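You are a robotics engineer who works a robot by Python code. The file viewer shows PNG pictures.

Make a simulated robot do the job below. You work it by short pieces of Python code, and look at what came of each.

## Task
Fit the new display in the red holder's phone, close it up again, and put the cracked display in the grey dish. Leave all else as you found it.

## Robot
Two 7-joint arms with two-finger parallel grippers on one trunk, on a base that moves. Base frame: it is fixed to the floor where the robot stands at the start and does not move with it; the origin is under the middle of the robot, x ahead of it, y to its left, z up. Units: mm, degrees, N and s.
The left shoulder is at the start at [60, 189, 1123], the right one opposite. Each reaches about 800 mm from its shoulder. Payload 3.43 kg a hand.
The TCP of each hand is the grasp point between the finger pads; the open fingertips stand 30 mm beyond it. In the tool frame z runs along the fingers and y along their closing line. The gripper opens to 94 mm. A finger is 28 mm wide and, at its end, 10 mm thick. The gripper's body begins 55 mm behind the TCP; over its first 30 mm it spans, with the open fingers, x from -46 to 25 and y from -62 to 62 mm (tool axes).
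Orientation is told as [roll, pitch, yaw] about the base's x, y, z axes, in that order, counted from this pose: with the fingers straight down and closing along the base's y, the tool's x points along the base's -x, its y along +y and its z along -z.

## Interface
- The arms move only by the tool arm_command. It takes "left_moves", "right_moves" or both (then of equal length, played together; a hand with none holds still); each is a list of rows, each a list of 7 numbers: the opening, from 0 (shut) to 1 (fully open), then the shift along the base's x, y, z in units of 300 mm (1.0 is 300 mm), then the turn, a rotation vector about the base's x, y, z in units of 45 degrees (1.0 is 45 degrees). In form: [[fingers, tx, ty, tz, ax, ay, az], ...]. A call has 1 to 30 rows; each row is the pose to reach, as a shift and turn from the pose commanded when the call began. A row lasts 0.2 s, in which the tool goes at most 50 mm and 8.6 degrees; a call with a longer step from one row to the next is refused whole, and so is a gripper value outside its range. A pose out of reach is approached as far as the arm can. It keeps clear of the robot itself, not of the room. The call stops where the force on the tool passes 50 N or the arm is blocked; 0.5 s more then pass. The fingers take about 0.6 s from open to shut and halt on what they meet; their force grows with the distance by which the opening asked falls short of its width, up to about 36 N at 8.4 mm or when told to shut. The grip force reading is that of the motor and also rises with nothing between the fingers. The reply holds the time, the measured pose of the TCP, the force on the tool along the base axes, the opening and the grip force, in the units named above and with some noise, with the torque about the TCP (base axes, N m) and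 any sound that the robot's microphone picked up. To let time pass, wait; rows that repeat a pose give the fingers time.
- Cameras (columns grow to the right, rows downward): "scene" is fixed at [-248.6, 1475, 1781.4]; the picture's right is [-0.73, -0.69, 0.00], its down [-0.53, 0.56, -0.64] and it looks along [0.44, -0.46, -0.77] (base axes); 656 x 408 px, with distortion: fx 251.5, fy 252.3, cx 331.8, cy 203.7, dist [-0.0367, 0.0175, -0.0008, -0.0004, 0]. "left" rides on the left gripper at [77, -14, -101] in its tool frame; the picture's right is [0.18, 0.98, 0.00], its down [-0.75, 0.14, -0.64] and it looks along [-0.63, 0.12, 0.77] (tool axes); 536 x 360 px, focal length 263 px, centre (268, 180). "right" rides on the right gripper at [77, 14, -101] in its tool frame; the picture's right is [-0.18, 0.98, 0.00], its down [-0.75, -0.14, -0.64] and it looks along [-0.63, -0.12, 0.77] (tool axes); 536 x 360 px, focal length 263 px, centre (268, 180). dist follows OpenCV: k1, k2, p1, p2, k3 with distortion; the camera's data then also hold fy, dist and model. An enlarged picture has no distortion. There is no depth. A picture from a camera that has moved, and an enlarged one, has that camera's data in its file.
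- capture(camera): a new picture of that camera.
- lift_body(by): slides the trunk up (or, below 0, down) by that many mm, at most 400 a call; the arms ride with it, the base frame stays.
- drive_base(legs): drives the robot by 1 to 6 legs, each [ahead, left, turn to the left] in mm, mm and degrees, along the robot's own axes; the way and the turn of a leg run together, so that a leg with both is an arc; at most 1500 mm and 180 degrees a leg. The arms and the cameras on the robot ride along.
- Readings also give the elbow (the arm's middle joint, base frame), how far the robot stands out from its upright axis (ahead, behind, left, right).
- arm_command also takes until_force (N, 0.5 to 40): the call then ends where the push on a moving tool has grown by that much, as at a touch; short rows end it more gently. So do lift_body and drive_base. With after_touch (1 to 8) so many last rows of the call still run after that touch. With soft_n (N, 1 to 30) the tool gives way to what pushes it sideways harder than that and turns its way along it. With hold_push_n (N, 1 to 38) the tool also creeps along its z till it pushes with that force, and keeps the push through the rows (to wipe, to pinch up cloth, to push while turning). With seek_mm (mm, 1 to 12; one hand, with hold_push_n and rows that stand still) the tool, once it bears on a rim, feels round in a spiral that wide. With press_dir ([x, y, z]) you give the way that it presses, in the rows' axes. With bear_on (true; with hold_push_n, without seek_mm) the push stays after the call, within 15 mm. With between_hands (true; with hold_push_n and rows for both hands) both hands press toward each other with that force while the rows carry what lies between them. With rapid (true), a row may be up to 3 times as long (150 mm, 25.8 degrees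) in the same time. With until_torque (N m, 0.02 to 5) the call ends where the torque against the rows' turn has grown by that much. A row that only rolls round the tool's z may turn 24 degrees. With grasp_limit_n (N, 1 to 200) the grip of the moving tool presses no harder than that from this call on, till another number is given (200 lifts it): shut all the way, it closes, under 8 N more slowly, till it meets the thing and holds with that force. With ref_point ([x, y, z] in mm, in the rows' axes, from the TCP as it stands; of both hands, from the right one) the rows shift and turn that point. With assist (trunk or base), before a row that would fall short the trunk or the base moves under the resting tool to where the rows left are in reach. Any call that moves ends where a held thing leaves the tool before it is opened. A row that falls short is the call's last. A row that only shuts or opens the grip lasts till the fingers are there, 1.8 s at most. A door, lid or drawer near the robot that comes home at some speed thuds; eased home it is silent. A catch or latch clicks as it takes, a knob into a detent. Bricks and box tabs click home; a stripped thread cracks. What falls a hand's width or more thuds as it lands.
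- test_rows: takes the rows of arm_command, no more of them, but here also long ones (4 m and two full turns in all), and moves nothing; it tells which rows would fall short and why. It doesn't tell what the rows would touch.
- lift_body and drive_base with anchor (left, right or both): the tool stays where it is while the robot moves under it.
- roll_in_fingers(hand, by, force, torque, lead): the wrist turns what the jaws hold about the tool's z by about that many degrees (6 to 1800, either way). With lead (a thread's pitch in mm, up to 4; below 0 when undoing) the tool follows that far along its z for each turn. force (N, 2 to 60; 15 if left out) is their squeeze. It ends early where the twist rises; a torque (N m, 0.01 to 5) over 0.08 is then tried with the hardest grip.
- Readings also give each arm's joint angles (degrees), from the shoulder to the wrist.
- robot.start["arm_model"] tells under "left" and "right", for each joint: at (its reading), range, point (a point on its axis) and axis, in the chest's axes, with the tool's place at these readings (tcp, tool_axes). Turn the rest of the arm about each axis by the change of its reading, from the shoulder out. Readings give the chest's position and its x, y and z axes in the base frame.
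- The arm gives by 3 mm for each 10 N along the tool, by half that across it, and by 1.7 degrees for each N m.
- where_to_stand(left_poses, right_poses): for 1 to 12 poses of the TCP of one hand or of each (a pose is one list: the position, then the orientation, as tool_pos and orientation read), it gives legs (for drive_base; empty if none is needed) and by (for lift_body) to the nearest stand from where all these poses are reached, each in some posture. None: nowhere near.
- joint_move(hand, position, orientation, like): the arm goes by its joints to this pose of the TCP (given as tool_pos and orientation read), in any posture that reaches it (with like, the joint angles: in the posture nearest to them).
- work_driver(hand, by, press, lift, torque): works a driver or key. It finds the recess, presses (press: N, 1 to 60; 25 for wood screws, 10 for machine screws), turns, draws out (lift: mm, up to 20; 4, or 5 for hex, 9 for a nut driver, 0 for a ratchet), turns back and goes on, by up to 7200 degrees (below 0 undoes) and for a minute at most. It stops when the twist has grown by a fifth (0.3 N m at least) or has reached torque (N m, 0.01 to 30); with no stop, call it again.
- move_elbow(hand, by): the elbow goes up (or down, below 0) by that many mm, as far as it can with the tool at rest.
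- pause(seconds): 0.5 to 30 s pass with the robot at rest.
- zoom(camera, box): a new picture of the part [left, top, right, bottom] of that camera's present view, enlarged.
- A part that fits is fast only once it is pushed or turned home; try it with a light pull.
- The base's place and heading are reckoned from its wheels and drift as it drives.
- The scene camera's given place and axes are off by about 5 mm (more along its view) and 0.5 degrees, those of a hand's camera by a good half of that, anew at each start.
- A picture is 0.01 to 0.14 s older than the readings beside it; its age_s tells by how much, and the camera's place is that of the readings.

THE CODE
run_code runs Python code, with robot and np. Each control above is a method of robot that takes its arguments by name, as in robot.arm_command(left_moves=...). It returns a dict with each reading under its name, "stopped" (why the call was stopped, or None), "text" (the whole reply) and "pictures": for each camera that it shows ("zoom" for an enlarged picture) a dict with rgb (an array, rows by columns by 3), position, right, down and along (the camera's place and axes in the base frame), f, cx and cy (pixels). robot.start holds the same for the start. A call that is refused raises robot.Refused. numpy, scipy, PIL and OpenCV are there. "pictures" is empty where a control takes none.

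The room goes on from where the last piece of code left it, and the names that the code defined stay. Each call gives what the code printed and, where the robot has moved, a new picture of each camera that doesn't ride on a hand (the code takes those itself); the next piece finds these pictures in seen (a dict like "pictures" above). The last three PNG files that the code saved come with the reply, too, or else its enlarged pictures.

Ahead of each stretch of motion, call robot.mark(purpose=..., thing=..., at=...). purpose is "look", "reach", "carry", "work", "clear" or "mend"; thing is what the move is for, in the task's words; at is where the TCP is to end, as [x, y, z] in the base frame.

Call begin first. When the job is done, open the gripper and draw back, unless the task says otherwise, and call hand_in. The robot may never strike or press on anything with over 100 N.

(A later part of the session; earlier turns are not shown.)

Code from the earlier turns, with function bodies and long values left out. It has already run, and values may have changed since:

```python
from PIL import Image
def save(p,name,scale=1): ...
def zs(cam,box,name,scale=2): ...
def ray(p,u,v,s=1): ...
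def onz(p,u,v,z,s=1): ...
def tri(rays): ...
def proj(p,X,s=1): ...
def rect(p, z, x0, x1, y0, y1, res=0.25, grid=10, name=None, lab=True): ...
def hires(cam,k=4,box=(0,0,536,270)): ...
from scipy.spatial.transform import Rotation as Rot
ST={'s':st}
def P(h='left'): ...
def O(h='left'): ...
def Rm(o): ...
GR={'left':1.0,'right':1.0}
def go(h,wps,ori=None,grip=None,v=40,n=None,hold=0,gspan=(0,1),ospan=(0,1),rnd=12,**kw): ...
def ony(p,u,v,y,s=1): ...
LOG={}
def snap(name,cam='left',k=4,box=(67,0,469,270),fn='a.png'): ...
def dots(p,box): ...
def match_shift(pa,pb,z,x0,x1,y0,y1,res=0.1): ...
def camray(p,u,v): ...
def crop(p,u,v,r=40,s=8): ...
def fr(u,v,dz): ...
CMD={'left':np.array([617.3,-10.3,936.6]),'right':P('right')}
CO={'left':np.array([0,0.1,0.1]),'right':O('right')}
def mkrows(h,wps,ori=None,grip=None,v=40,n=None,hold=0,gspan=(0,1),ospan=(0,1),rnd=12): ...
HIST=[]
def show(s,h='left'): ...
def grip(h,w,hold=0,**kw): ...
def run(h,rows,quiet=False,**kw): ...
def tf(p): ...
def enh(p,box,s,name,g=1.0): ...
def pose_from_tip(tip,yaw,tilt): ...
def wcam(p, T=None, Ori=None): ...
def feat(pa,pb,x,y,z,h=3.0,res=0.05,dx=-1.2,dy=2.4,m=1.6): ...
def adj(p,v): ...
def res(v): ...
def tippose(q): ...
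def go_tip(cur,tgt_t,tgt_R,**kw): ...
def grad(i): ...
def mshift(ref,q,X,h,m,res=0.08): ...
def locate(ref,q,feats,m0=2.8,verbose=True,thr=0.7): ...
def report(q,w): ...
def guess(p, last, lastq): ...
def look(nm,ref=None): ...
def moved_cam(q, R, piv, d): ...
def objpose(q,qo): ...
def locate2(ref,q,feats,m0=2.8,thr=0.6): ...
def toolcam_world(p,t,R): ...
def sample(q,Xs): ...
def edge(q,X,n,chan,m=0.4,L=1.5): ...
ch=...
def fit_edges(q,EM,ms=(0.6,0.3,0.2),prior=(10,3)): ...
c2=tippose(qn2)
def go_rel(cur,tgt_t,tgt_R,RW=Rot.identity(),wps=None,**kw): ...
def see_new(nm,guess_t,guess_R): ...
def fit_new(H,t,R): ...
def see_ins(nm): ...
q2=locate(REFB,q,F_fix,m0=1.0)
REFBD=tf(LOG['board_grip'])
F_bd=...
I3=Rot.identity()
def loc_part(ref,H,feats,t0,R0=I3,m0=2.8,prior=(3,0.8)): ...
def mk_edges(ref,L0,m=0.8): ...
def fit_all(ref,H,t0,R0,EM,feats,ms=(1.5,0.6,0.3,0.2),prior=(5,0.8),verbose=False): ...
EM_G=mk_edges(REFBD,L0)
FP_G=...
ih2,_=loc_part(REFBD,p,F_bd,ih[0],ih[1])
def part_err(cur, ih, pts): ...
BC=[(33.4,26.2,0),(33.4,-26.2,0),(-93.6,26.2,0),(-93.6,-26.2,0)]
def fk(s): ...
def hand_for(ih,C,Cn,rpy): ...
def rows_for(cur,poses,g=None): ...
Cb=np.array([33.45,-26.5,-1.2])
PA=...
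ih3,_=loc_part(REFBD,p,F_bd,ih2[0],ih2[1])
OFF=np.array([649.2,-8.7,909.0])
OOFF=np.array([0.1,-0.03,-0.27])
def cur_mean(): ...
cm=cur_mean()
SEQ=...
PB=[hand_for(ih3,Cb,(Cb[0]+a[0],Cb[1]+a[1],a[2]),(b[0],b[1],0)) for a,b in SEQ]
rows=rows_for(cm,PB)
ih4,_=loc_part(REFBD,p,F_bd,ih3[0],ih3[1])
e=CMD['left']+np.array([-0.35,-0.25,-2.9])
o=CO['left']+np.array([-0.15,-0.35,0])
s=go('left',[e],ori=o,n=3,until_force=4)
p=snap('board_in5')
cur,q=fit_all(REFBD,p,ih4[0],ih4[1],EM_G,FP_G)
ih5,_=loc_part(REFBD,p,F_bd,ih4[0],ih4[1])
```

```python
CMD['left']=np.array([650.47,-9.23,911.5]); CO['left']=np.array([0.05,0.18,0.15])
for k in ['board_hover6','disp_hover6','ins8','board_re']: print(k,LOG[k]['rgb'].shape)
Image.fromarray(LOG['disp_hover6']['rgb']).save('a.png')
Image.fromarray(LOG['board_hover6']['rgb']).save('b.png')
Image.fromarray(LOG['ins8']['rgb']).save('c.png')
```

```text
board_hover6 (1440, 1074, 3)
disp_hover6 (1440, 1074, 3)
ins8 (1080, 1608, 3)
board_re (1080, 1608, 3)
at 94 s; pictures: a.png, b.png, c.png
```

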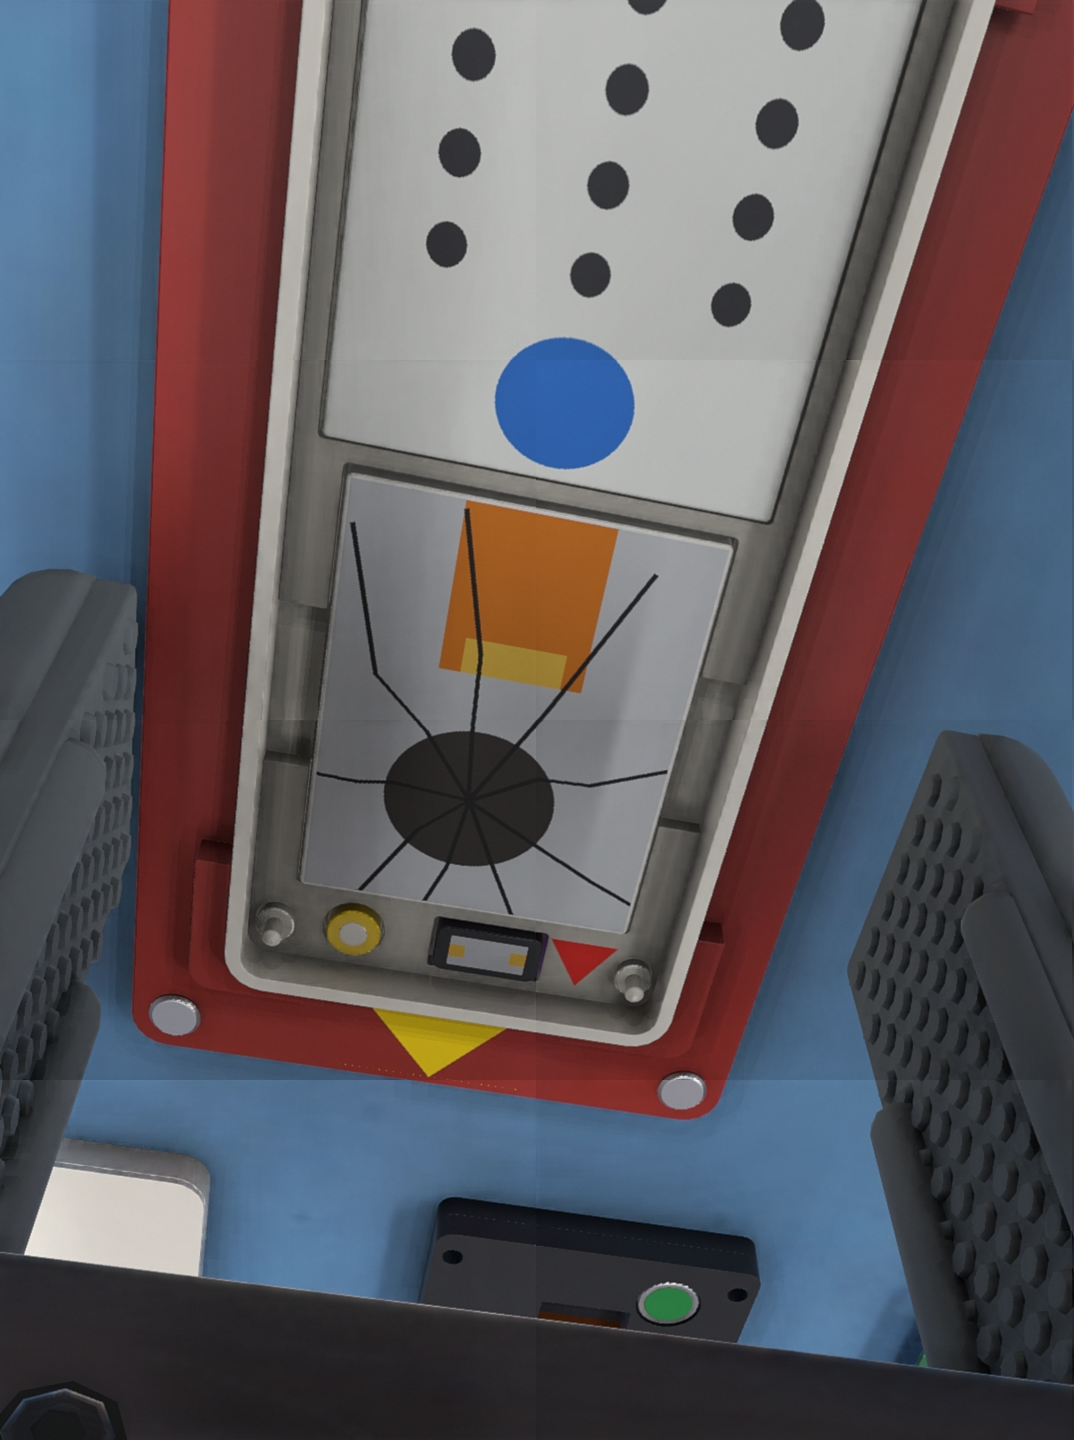

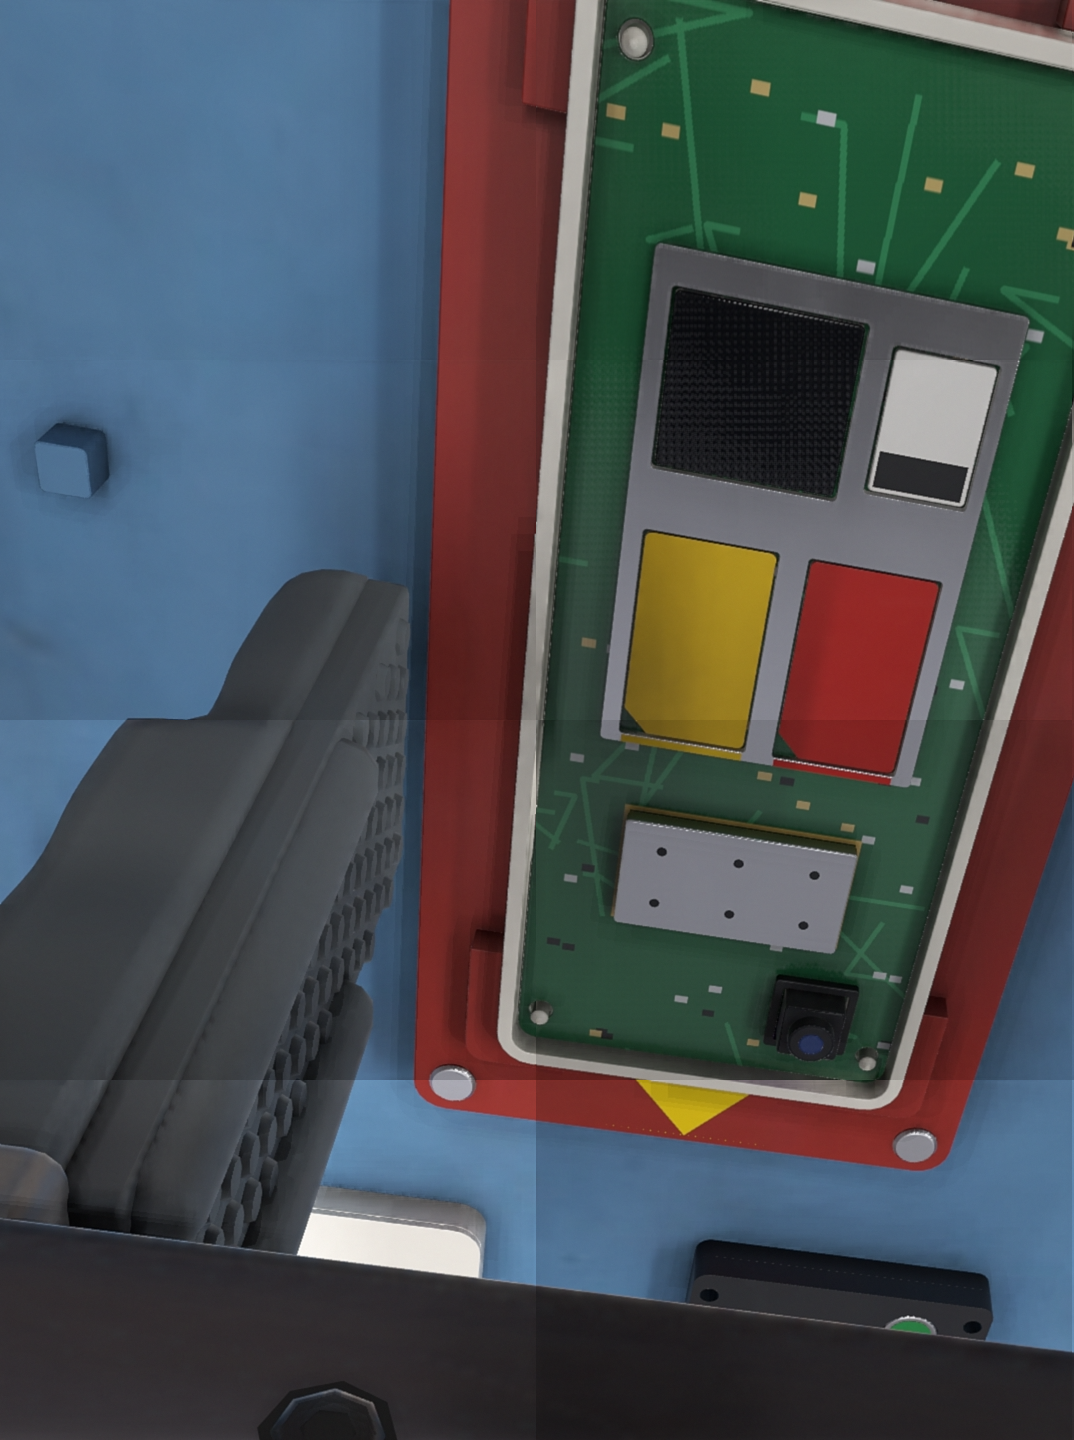

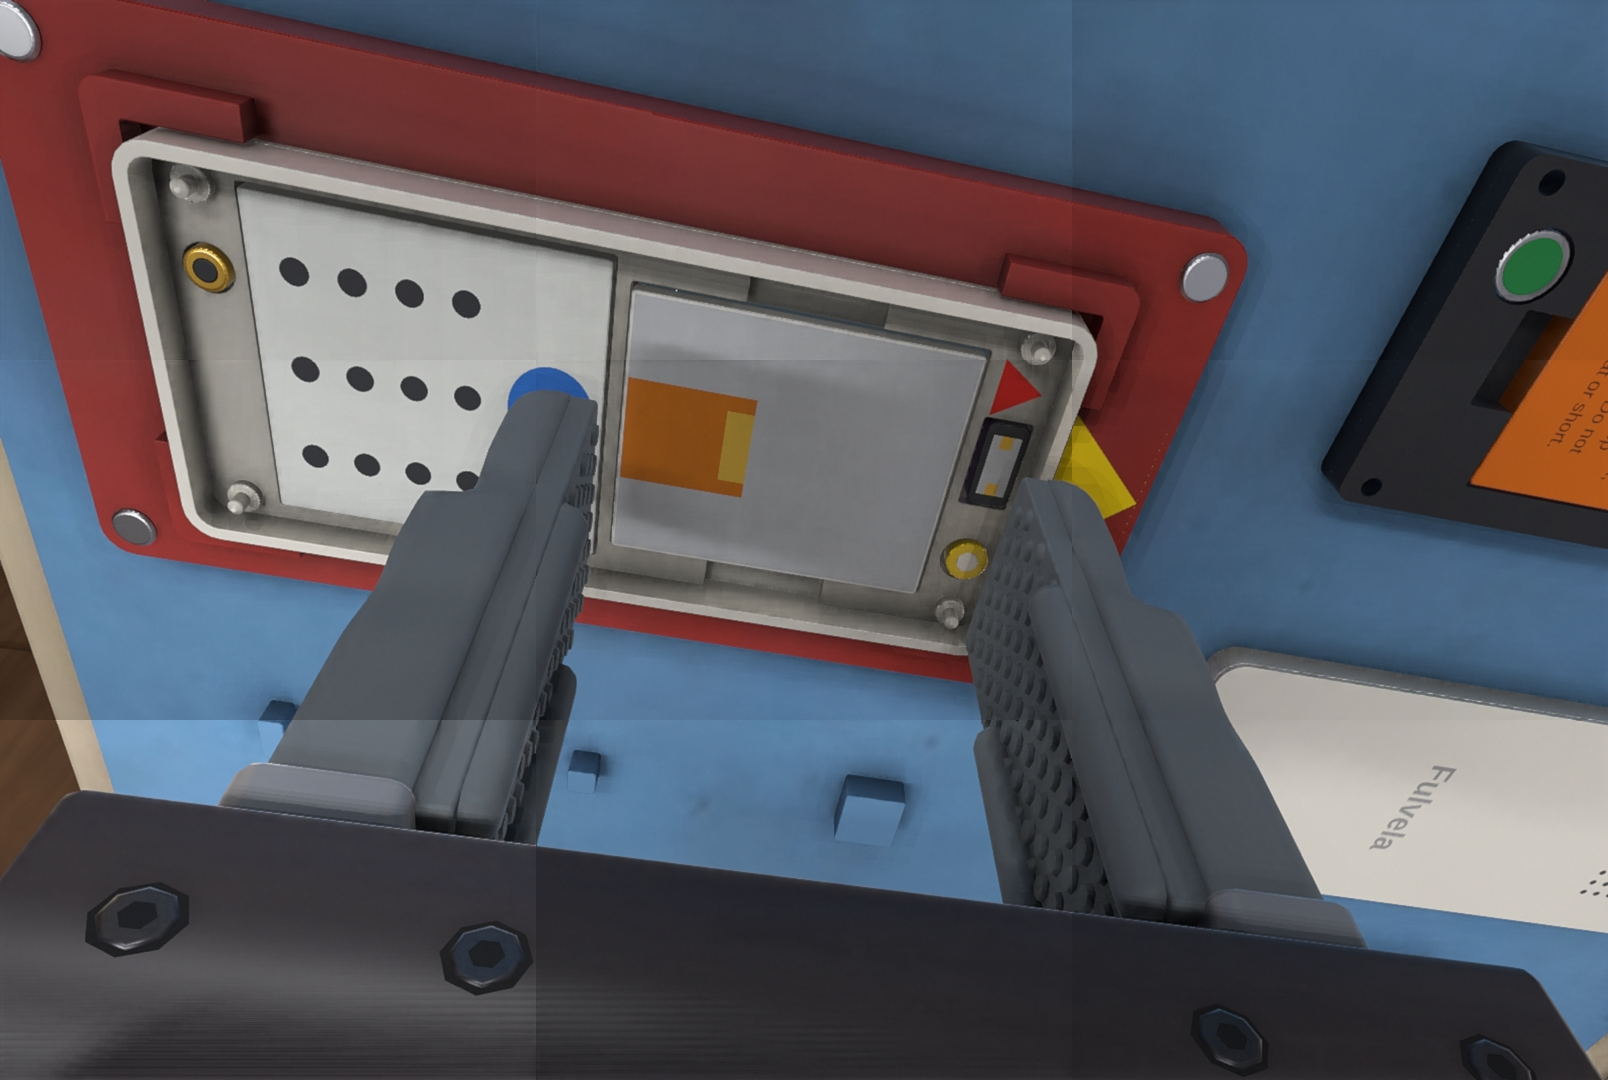

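```python
def rel_rows(L,g=None):
    return [[float(GR['left'] if g is None else g)]+[a/300. for a in r[:3]]+[a/45. for a in r[3:6]] for r in L]
rows=rel_rows([(-0.3,-0.6,-0.15,-0.05,-0.1,0),(-0.45,-0.85,-0.8,-0.1,-0.25,0),(-0.5,-0.85,-1.7,-0.1,-0.35,0),(-0.5,-0.8,-2.6,-0.1,-0.35,0)])
s=run('left',rows,until_force=7)
p=snap('board_in6')
cur,q=fit_all(REFBD,p,cur[0]-[0,0,1.4],cur[1],EM_G,FP_G,ms=(2,0.6,0.3,0.2))
ih6,_=loc_part(REFBD,p,F_bd,ih5[0],ih5[1])
part_err(cur,ih6,BC)
```

```text
t 95.3 left pos [650.4, -8.9, 908.8] ori [-0.1, -0.3, -0.2] F [1.8, 3.5, 1.8] T [0.12, 0.03, 0.01] w 29.3 gf 13.2 stopped None | cmd [649.97 -10.03 908.9 ] [-0.05 -0.17  0.15]
board_in6 cam [ 573.1  -22.9 1010.8] rel [-76.72 -14.45 102.38]
edges 34 / 34 pts 6 / 6 med 0.009 max 0.054 tip [ 0.5  -0.62 -0.03] [ 0.11 -0.31 -0.11]
n 19 / 19 medpx 0.38 tip [ 0.5  -0.12 -0.16] [-0.4 -0.4 -0.1]
[33.4 26.2  0. ] -> [ 0.   -0.5   0.32]
[ 33.4 -26.2   0. ] -> [-0.01 -0.5  -0.15]
[-93.6  26.2   0. ] -> [ 0.   -0.48  0.5 ]
[-93.6 -26.2   0. ] -> [-0.01 -0.48  0.03]
at 95 s; pictures: scene, a.png
```

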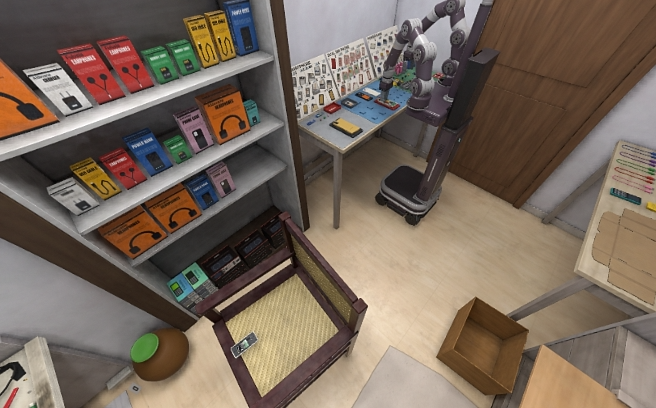

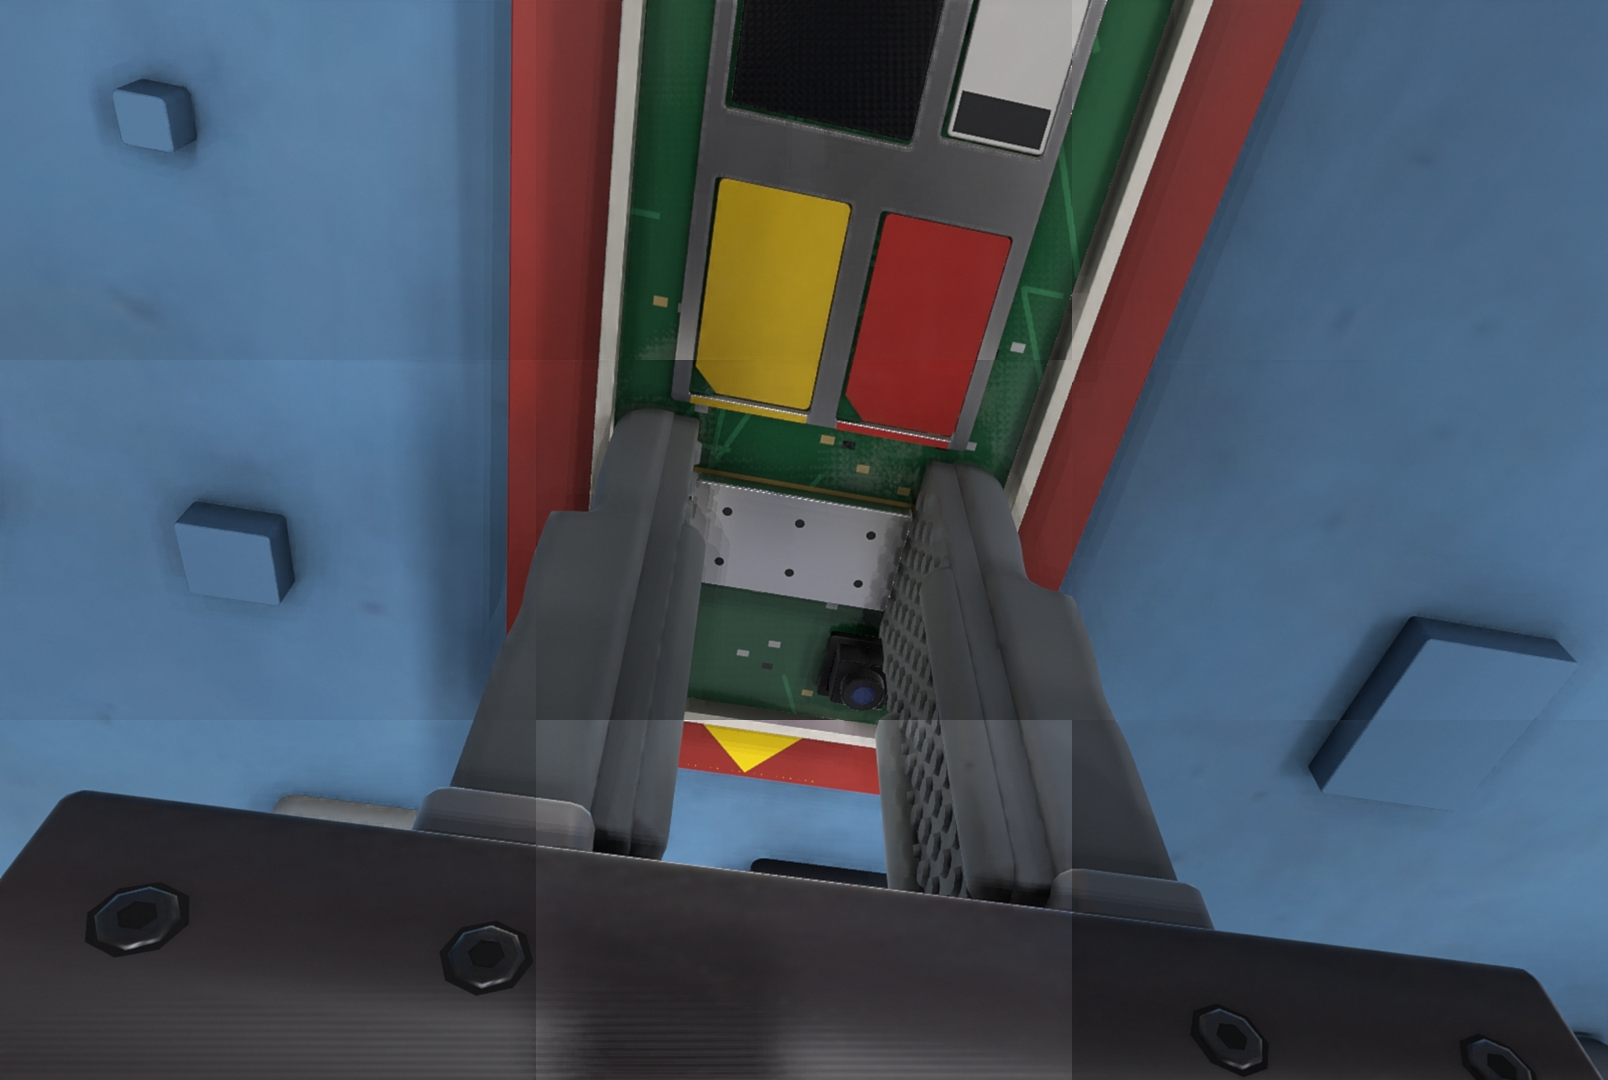

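```python
print([l for l in ST['s']['text'].split('\n') if 'sound' in l.lower() or 'hear' in l.lower()])
for nm in ['board_in3','board_in4','board_in5','board_in6']:
    F1=[f for f in F_bd if f[0][2]!=2.3]
    c1,q1=loc_part(REFBD,LOG[nm],F1,ih5[0],ih5[1])
    print(nm,[np.round(mshift(REFBD,q1,X,h,0.8)[0][:2],2) for X,h in F_bd if X[2]==2.3])
part_err(cur,c1,BC)
a=rect(REFBD,0,-16,36,-16,22,res=0.06); b=rect(q1,0,-16,36,-16,22,res=0.06)
Image.fromarray(np.hstack([a,b])).save('a.png')
```

```text
[]
n 12 / 13 medpx 0.12 tip [ 0.75  0.01 -0.41] [ 0.17  0.   -0.12]
board_in3 [array([ 0.  , -0.02]), array([-0.  , -0.01]), array([-0.  ,  0.01]), array([ 0.02, -0.02]), array([ 0.01, -0.01]), array([ 0., -0.])]
n 12 / 13 medpx 0.14 tip [ 0.74  0.02 -0.41] [ 0.32 -0.11 -0.31]
board_in4 [array([ 0.05, -0.02]), array([ 0.  , -0.02]), array([-0.05, -0.01]), array([ 0.06, -0.01]), array([0., 0.]), array([-0.06,  0.01])]
n 12 / 13 medpx 0.12 tip [ 0.74  0.03 -0.4 ] [ 0.3   0.07 -0.36]
board_in5 [array([ 0.06, -0.03]), array([ 0.  , -0.03]), array([-0.06, -0.01]), array([ 0.07, -0.  ]), array([0.02, 0.01]), array([-0.05,  0.01])]
n 12 / 13 medpx 0.13 tip [ 0.45 -0.19 -0.17] [-0.01 -0.37 -0.19]
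board_in6 [array([-0.16, -0.13]), array([-0.15, -0.15]), array([-0.15, -0.16]), array([-0.19, -0.15]), array([-0.19, -0.15]), array([-0.19, -0.16])]
[33.4 26.2  0. ] -> [ 0.02 -0.38  0.17]
[ 33.4 -26.2   0. ] -> [ 0.09 -0.38  0.06]
[-93.6  26.2   0. ] -> [ 0.02 -0.56  0.29]
[-93.6 -26.2   0. ] -> [ 0.09 -0.56  0.18]
at 95 s; pictures: a.png
```

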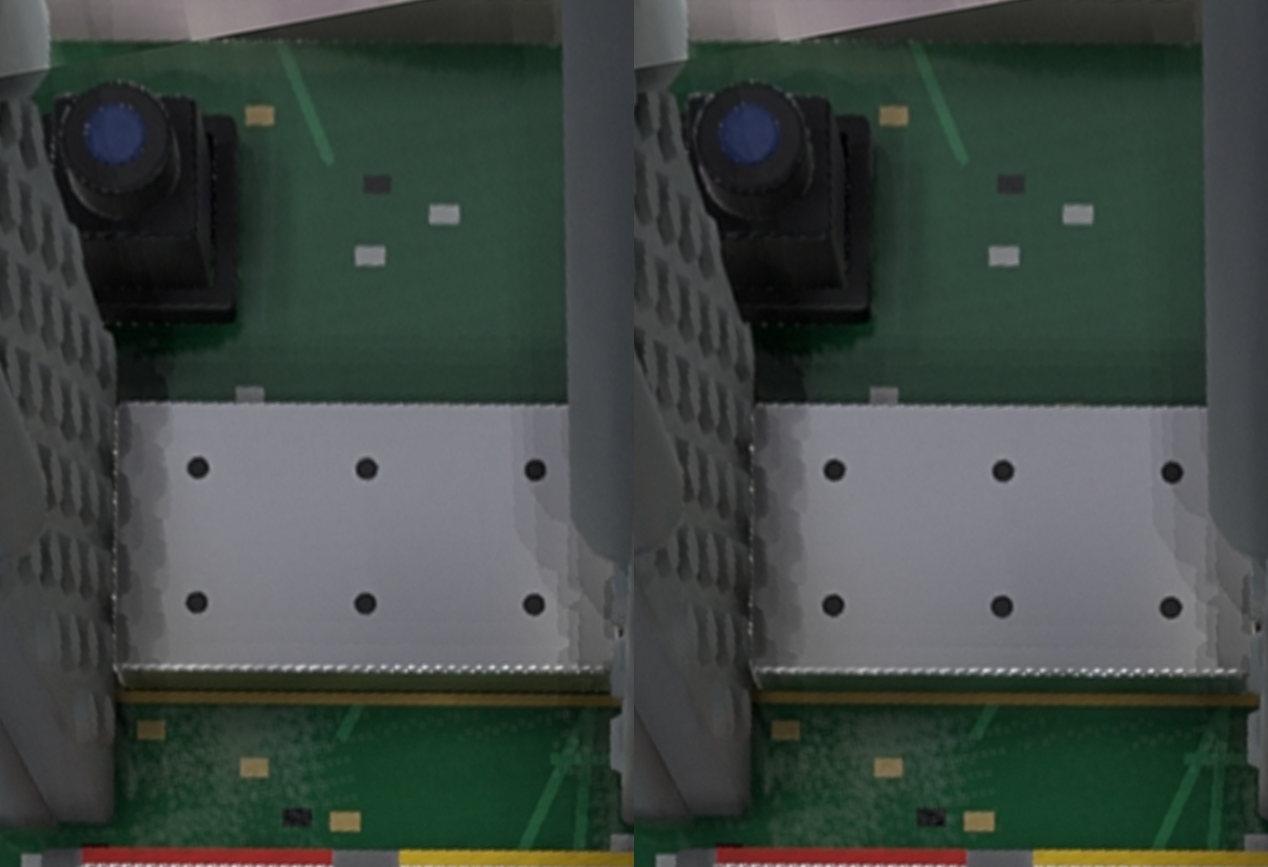

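```python
robot.mark(purpose='clear',thing='main board',at=[650.2,-9.3,940])
g=32.6/94
rows=rel_rows([(0.25,0.7,0,0,0.1,0),(0.25,0.8,0,0,0.15,0),(0.25,0.8,0,0,0.15,0),(0.25,0.8,0.2,0,0.15,0),(0.25,0.8,2.5,0,0.15,0),(0.25,0.8,8,0,0.15,0)],g=g)
rows+=rel_rows([(0.25,0.8,18,0,0.15,0)],g=40/94)+rel_rows([(0.25,0.8,28,0,0.15,0)],g=52/94)+rel_rows([(0.25,0.8,33,0,0.15,0)],g=64/94)
s=run('left',rows)
p=snap('board_rel')
```

```text
t 97.5 left pos [650.6, -8.8, 941.8] ori [-0.1, -0.2, -0.1] F [0.2, 0.3, 0.2] T [0.05, -0.02, 0.04] w 64.3 gf 0.1 stopped None | cmd [650.22  -9.23 941.9 ] [-0.05 -0.02  0.15]
board_rel cam [ 573.2  -21.6 1044.6] rel [-77.02 -13.11 103.05]
at 98 s; pictures: scene, a.png
```

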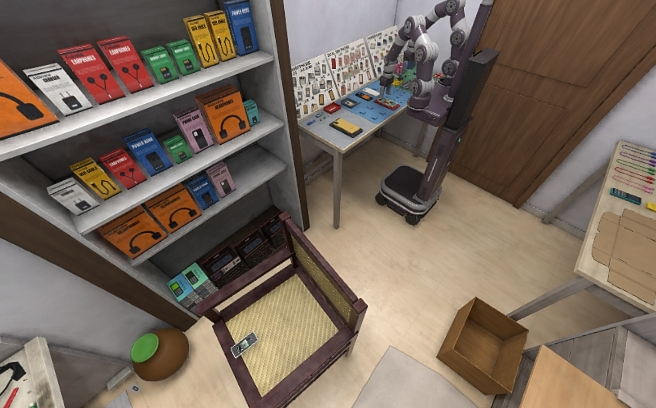

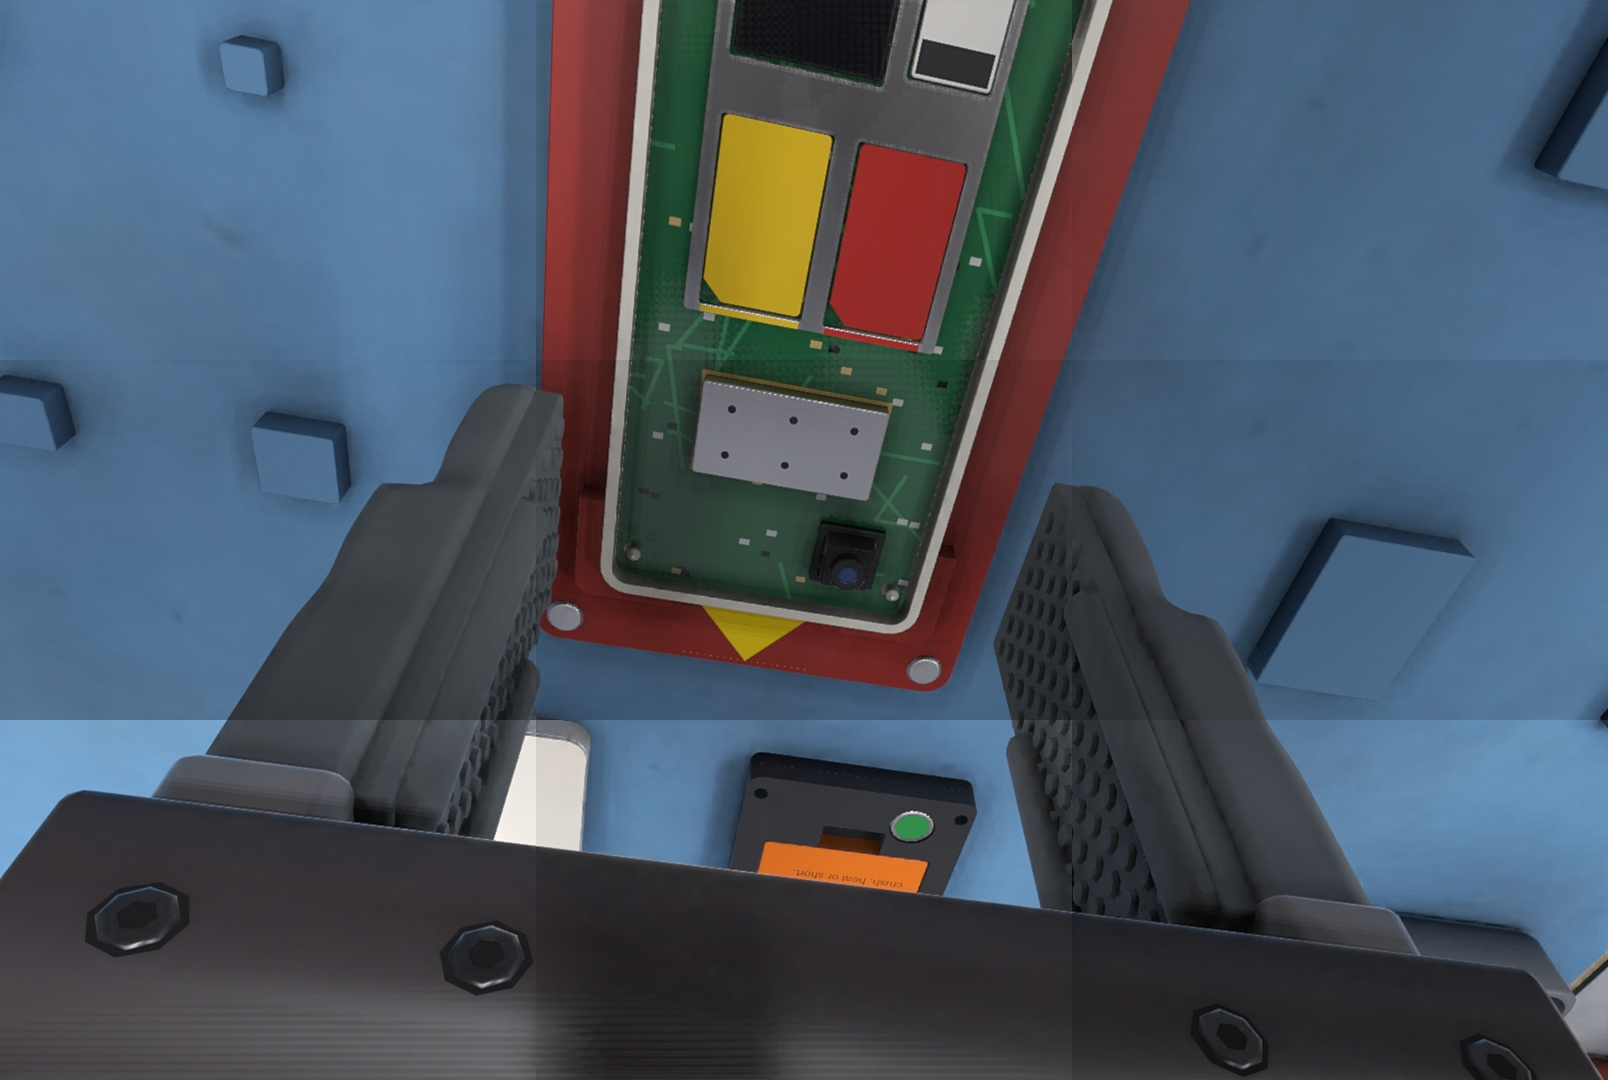

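```python
p=LOG['board_rel']
cur,q=fit_all(REFBD,p,(0.9,-0.4,32.7),I3,EM_G,FP_G,ms=(2,0.6,0.3,0.2))
F1=[f for f in F_bd if f[0][2]!=2.3]
c1,q1=loc_part(REFBD,p,F1,cur[0],cur[1])
part_err(cur,c1,BC)
print('can',[np.round(mshift(REFBD,q1,X,h,0.8)[0][:2],2) for X,h in F_bd if X[2]==2.3])
print('direct',[(X,np.round(mshift(REFBD,q,X,h,0.8)[0][:2],2)) for X,h in F_bd])
# same measure in the hover picture before the board was taken out
ph=LOG['board_hover']
ch,qh=fit_all(REFBD,ph,(-38,1,46),I3,EM_G,FP_G,ms=(3,1,0.4,0.2))
c2,q2=loc_part(REFBD,ph,F1,ch[0],ch[1]); part_err(ch,c2,BC)
print('can before',[np.round(mshift(REFBD,q2,X,h,0.8)[0][:2],2) for X,h in F_bd if X[2]==2.3])
a=rect(qh,0,-62,42,-32,32,res=0.09); b=rect(q,0,-62,42,-32,32,res=0.09)
Image.fromarray(np.hstack([a,b])).save('a.png')
```

```text
edges 32 / 34 pts 6 / 6 med 0.02 max 0.104 tip [ 0.64  0.61 32.39] [ 0.22 -0.19 -0.11]
n 12 / 13 medpx 0.1 tip [ 0.65  1.14 32.22] [-0.14 -0.13 -0.32]
[33.4 26.2  0. ] -> [-0.07 -0.21  0.36]
[ 33.4 -26.2   0. ] -> [ 0.12 -0.21  0.03]
[-93.6  26.2   0. ] -> [-0.07 -0.67  0.24]
[-93.6 -26.2   0. ] -> [ 0.12 -0.67 -0.09]
can [array([-0.01, -0.01]), array([-0.03,  0.  ]), array([-0.04,  0.  ]), array([ 0.01, -0.  ]), array([-0.02,  0.01]), array([-0.05,  0.03])]
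Traceback (most recent call last):
  File "code82", line 7, in <module>
    print('direct',[(X,np.round(mshift(REFBD,q,X,h,0.8)[0][:2],2)) for X,h in F_bd])
                                ~~~~~~~~~~~~~~~~~~~~~~~~~~^^^^
TypeError: 'NoneType' object is not subscriptable
at 98 s; pictures: none, as the robot has not moved
```

```python
ph=LOG['board_hover']
ch,qh=fit_all(REFBD,ph,(-38,1,46),I3,EM_G,FP_G,ms=(3,1,0.4,0.2))
c2,q2=loc_part(REFBD,ph,F1,ch[0],ch[1]); part_err(ch,c2,BC)
a=rect(qh,0,-62,42,-32,32,res=0.09); b=rect(q,0,-62,42,-32,32,res=0.09)
Image.fromarray(np.hstack([a,b])).save('a.png')
Image.fromarray(LOG['frame_grip']['rgb']).save('b.png')
Image.fromarray(LOG['frame_hover']['rgb']).save('c.png')
```

```text
edges 34 / 34 pts 2 / 6 med 0.055 max 0.126 tip [-37.62   0.79  46.23] [ 0.26  0.11 -0.37]
n 12 / 13 medpx 0.08 tip [-37.55   1.26  46.01] [-0.15 -0.02 -0.59]
[33.4 26.2  0. ] -> [-0.27  0.13  0.25]
[ 33.4 -26.2   0. ] -> [-0.07  0.13 -0.13]
[-93.6  26.2   0. ] -> [-0.27 -0.35  0.53]
[-93.6 -26.2   0. ] -> [-0.07 -0.35  0.15]
at 98 s; pictures: a.png, b.png, c.png
```

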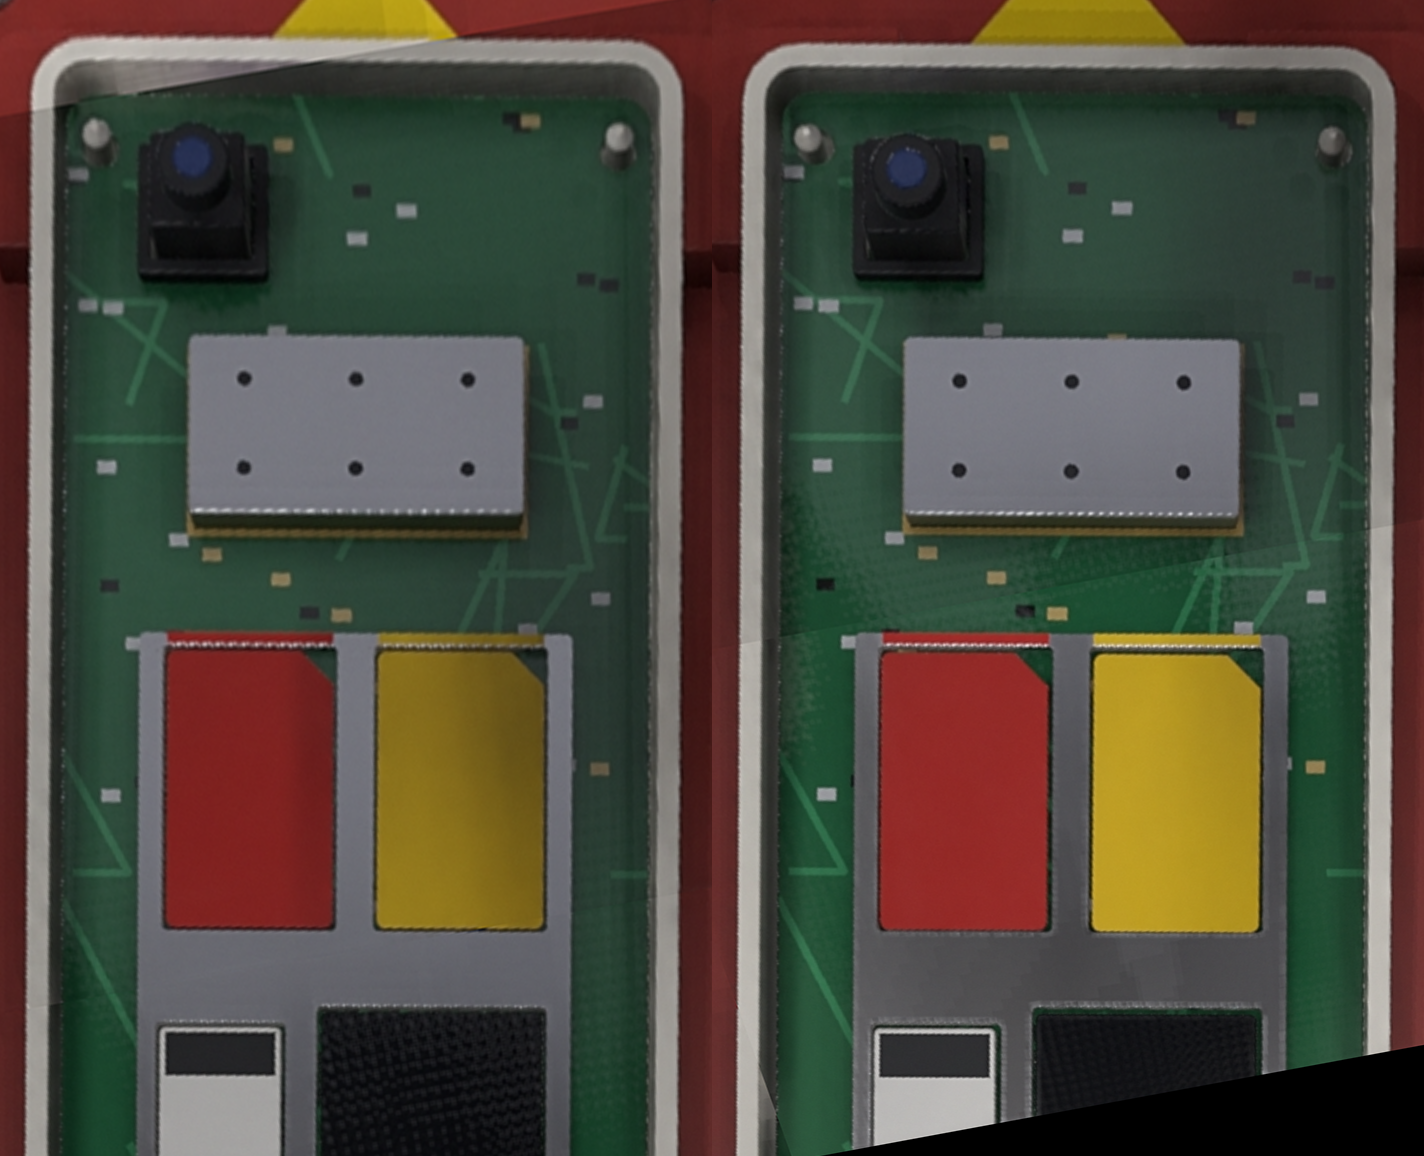

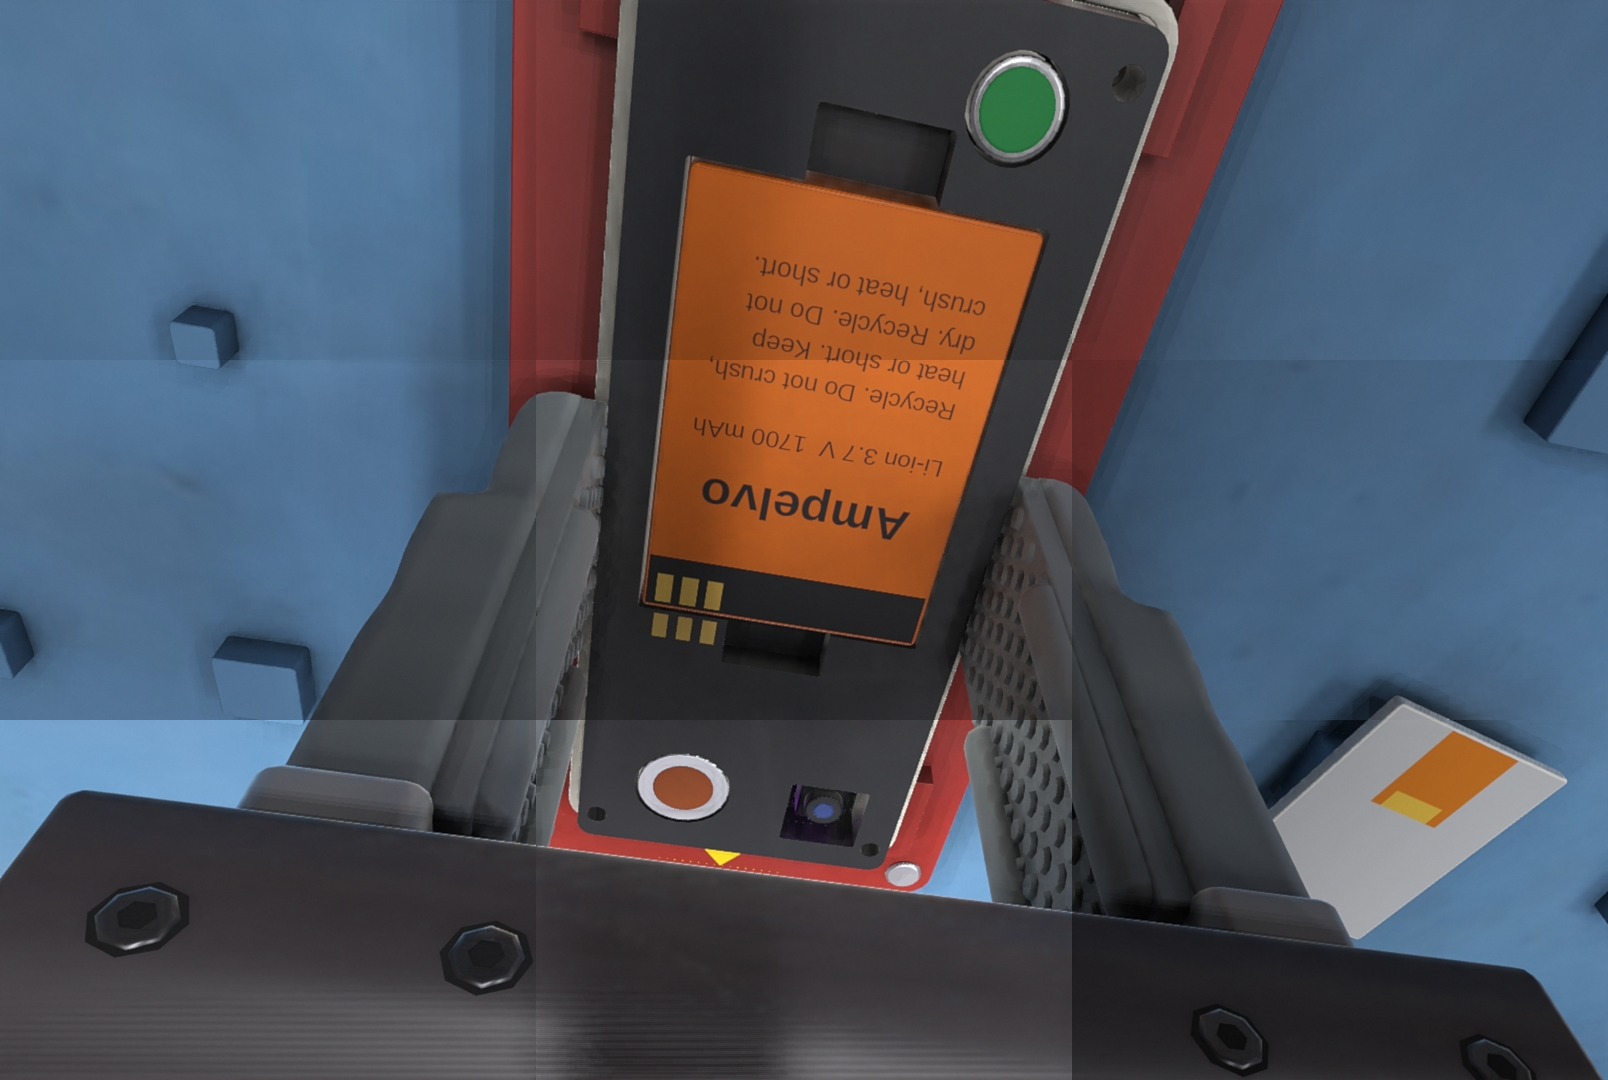

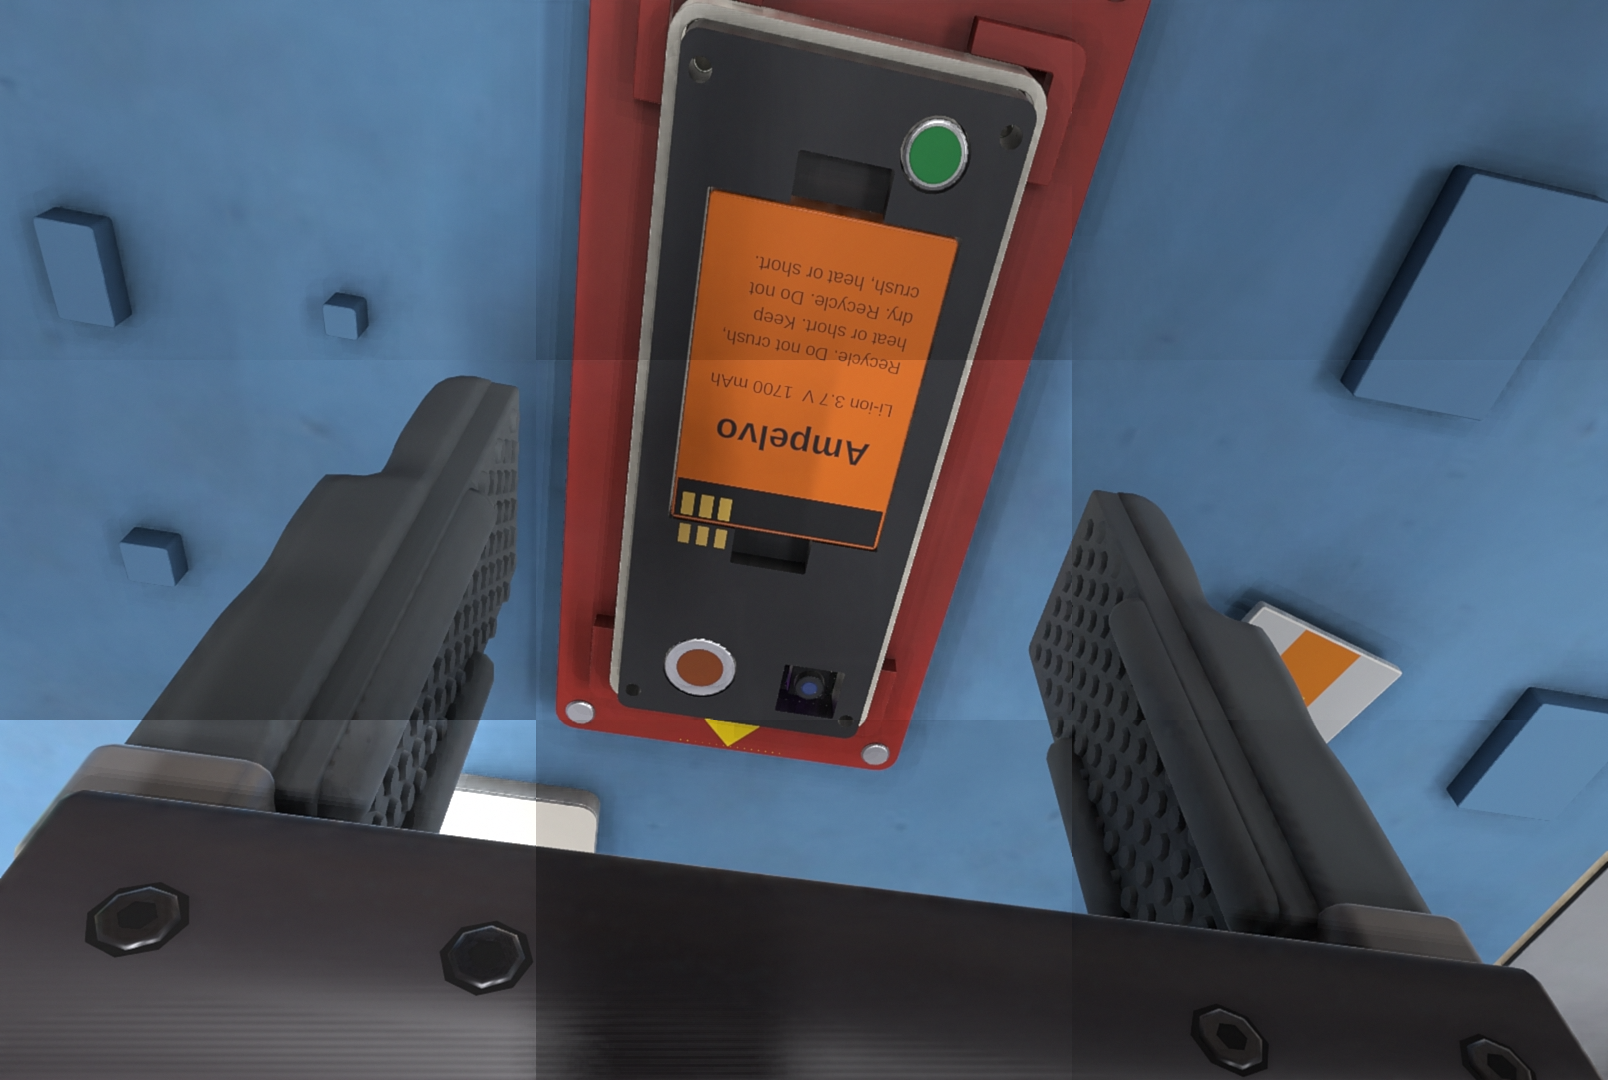

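```python
def guess(k):
    i=[j for j,(h,c,o,s) in enumerate(HIST) if np.allclose(LOG[k]['T'],s['left_tool_pos'])][0]
    return HIST[i][1]-np.array([649.9,-9.4,909.2])
EM_H=[e for e in EM_G if e[0][2]<0]
QG={}
for k in ['frame_hover','frame_grip','frame_held','cover_grip','cover_held']:
    print(k,guess(k)); QG[k]=fit_all(REFBD,LOG[k],guess(k),I3,EM_H,FP_G,ms=(2.5,1,0.4,0.2))
rect(QG['frame_hover'][1],-7.3,-125,65,-140,140,res=0.16,grid=10,name='a.png')
rect(QG['frame_grip'][1],-7.3,-125,65,-140,140,res=0.16,grid=10,name='b.png')
rect(q,-7.3,-125,65,-140,140,res=0.16,grid=10,name='c.png');
QG['board_rel']=(cur,q); QG['board_hover']=(ch,qh)
```

```text
frame_hover [-43.9  -0.1  56.8]
edges 23 / 23 pts 2 / 6 med 0.026 max 0.146 tip [-42.8   -0.63  55.61] [ 0.15  0.   -0.08]
frame_grip [-28.5  -0.1   4.4]
edges 12 / 23 pts 4 / 6 med 0.012 max 0.244 tip [-27.63   0.12   3.35] [ 0.14 -0.07 -0.05]
frame_held [-28.5   0.   14.8]
edges 7 / 23 pts 4 / 6 med 0.024 max 0.354 tip [-27.78  -1.    14.4 ] [ 0.92 -0.62 -0.13]
cover_grip [-28.5  -0.5   4.8]
edges 11 / 23 pts 3 / 6 med 0.016 max 0.139 tip [-27.78   0.17   3.9 ] [ 0.33 -0.   -0.02]
cover_held [-28.5  -0.1  11.8]
edges 5 / 23 pts 2 / 6 med 0.01 max 0.048 tip [-28.18  -0.73  10.15] [ 0.09 -0.21  0.12]
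at 98 s; pictures: a.png, b.png, c.png
```

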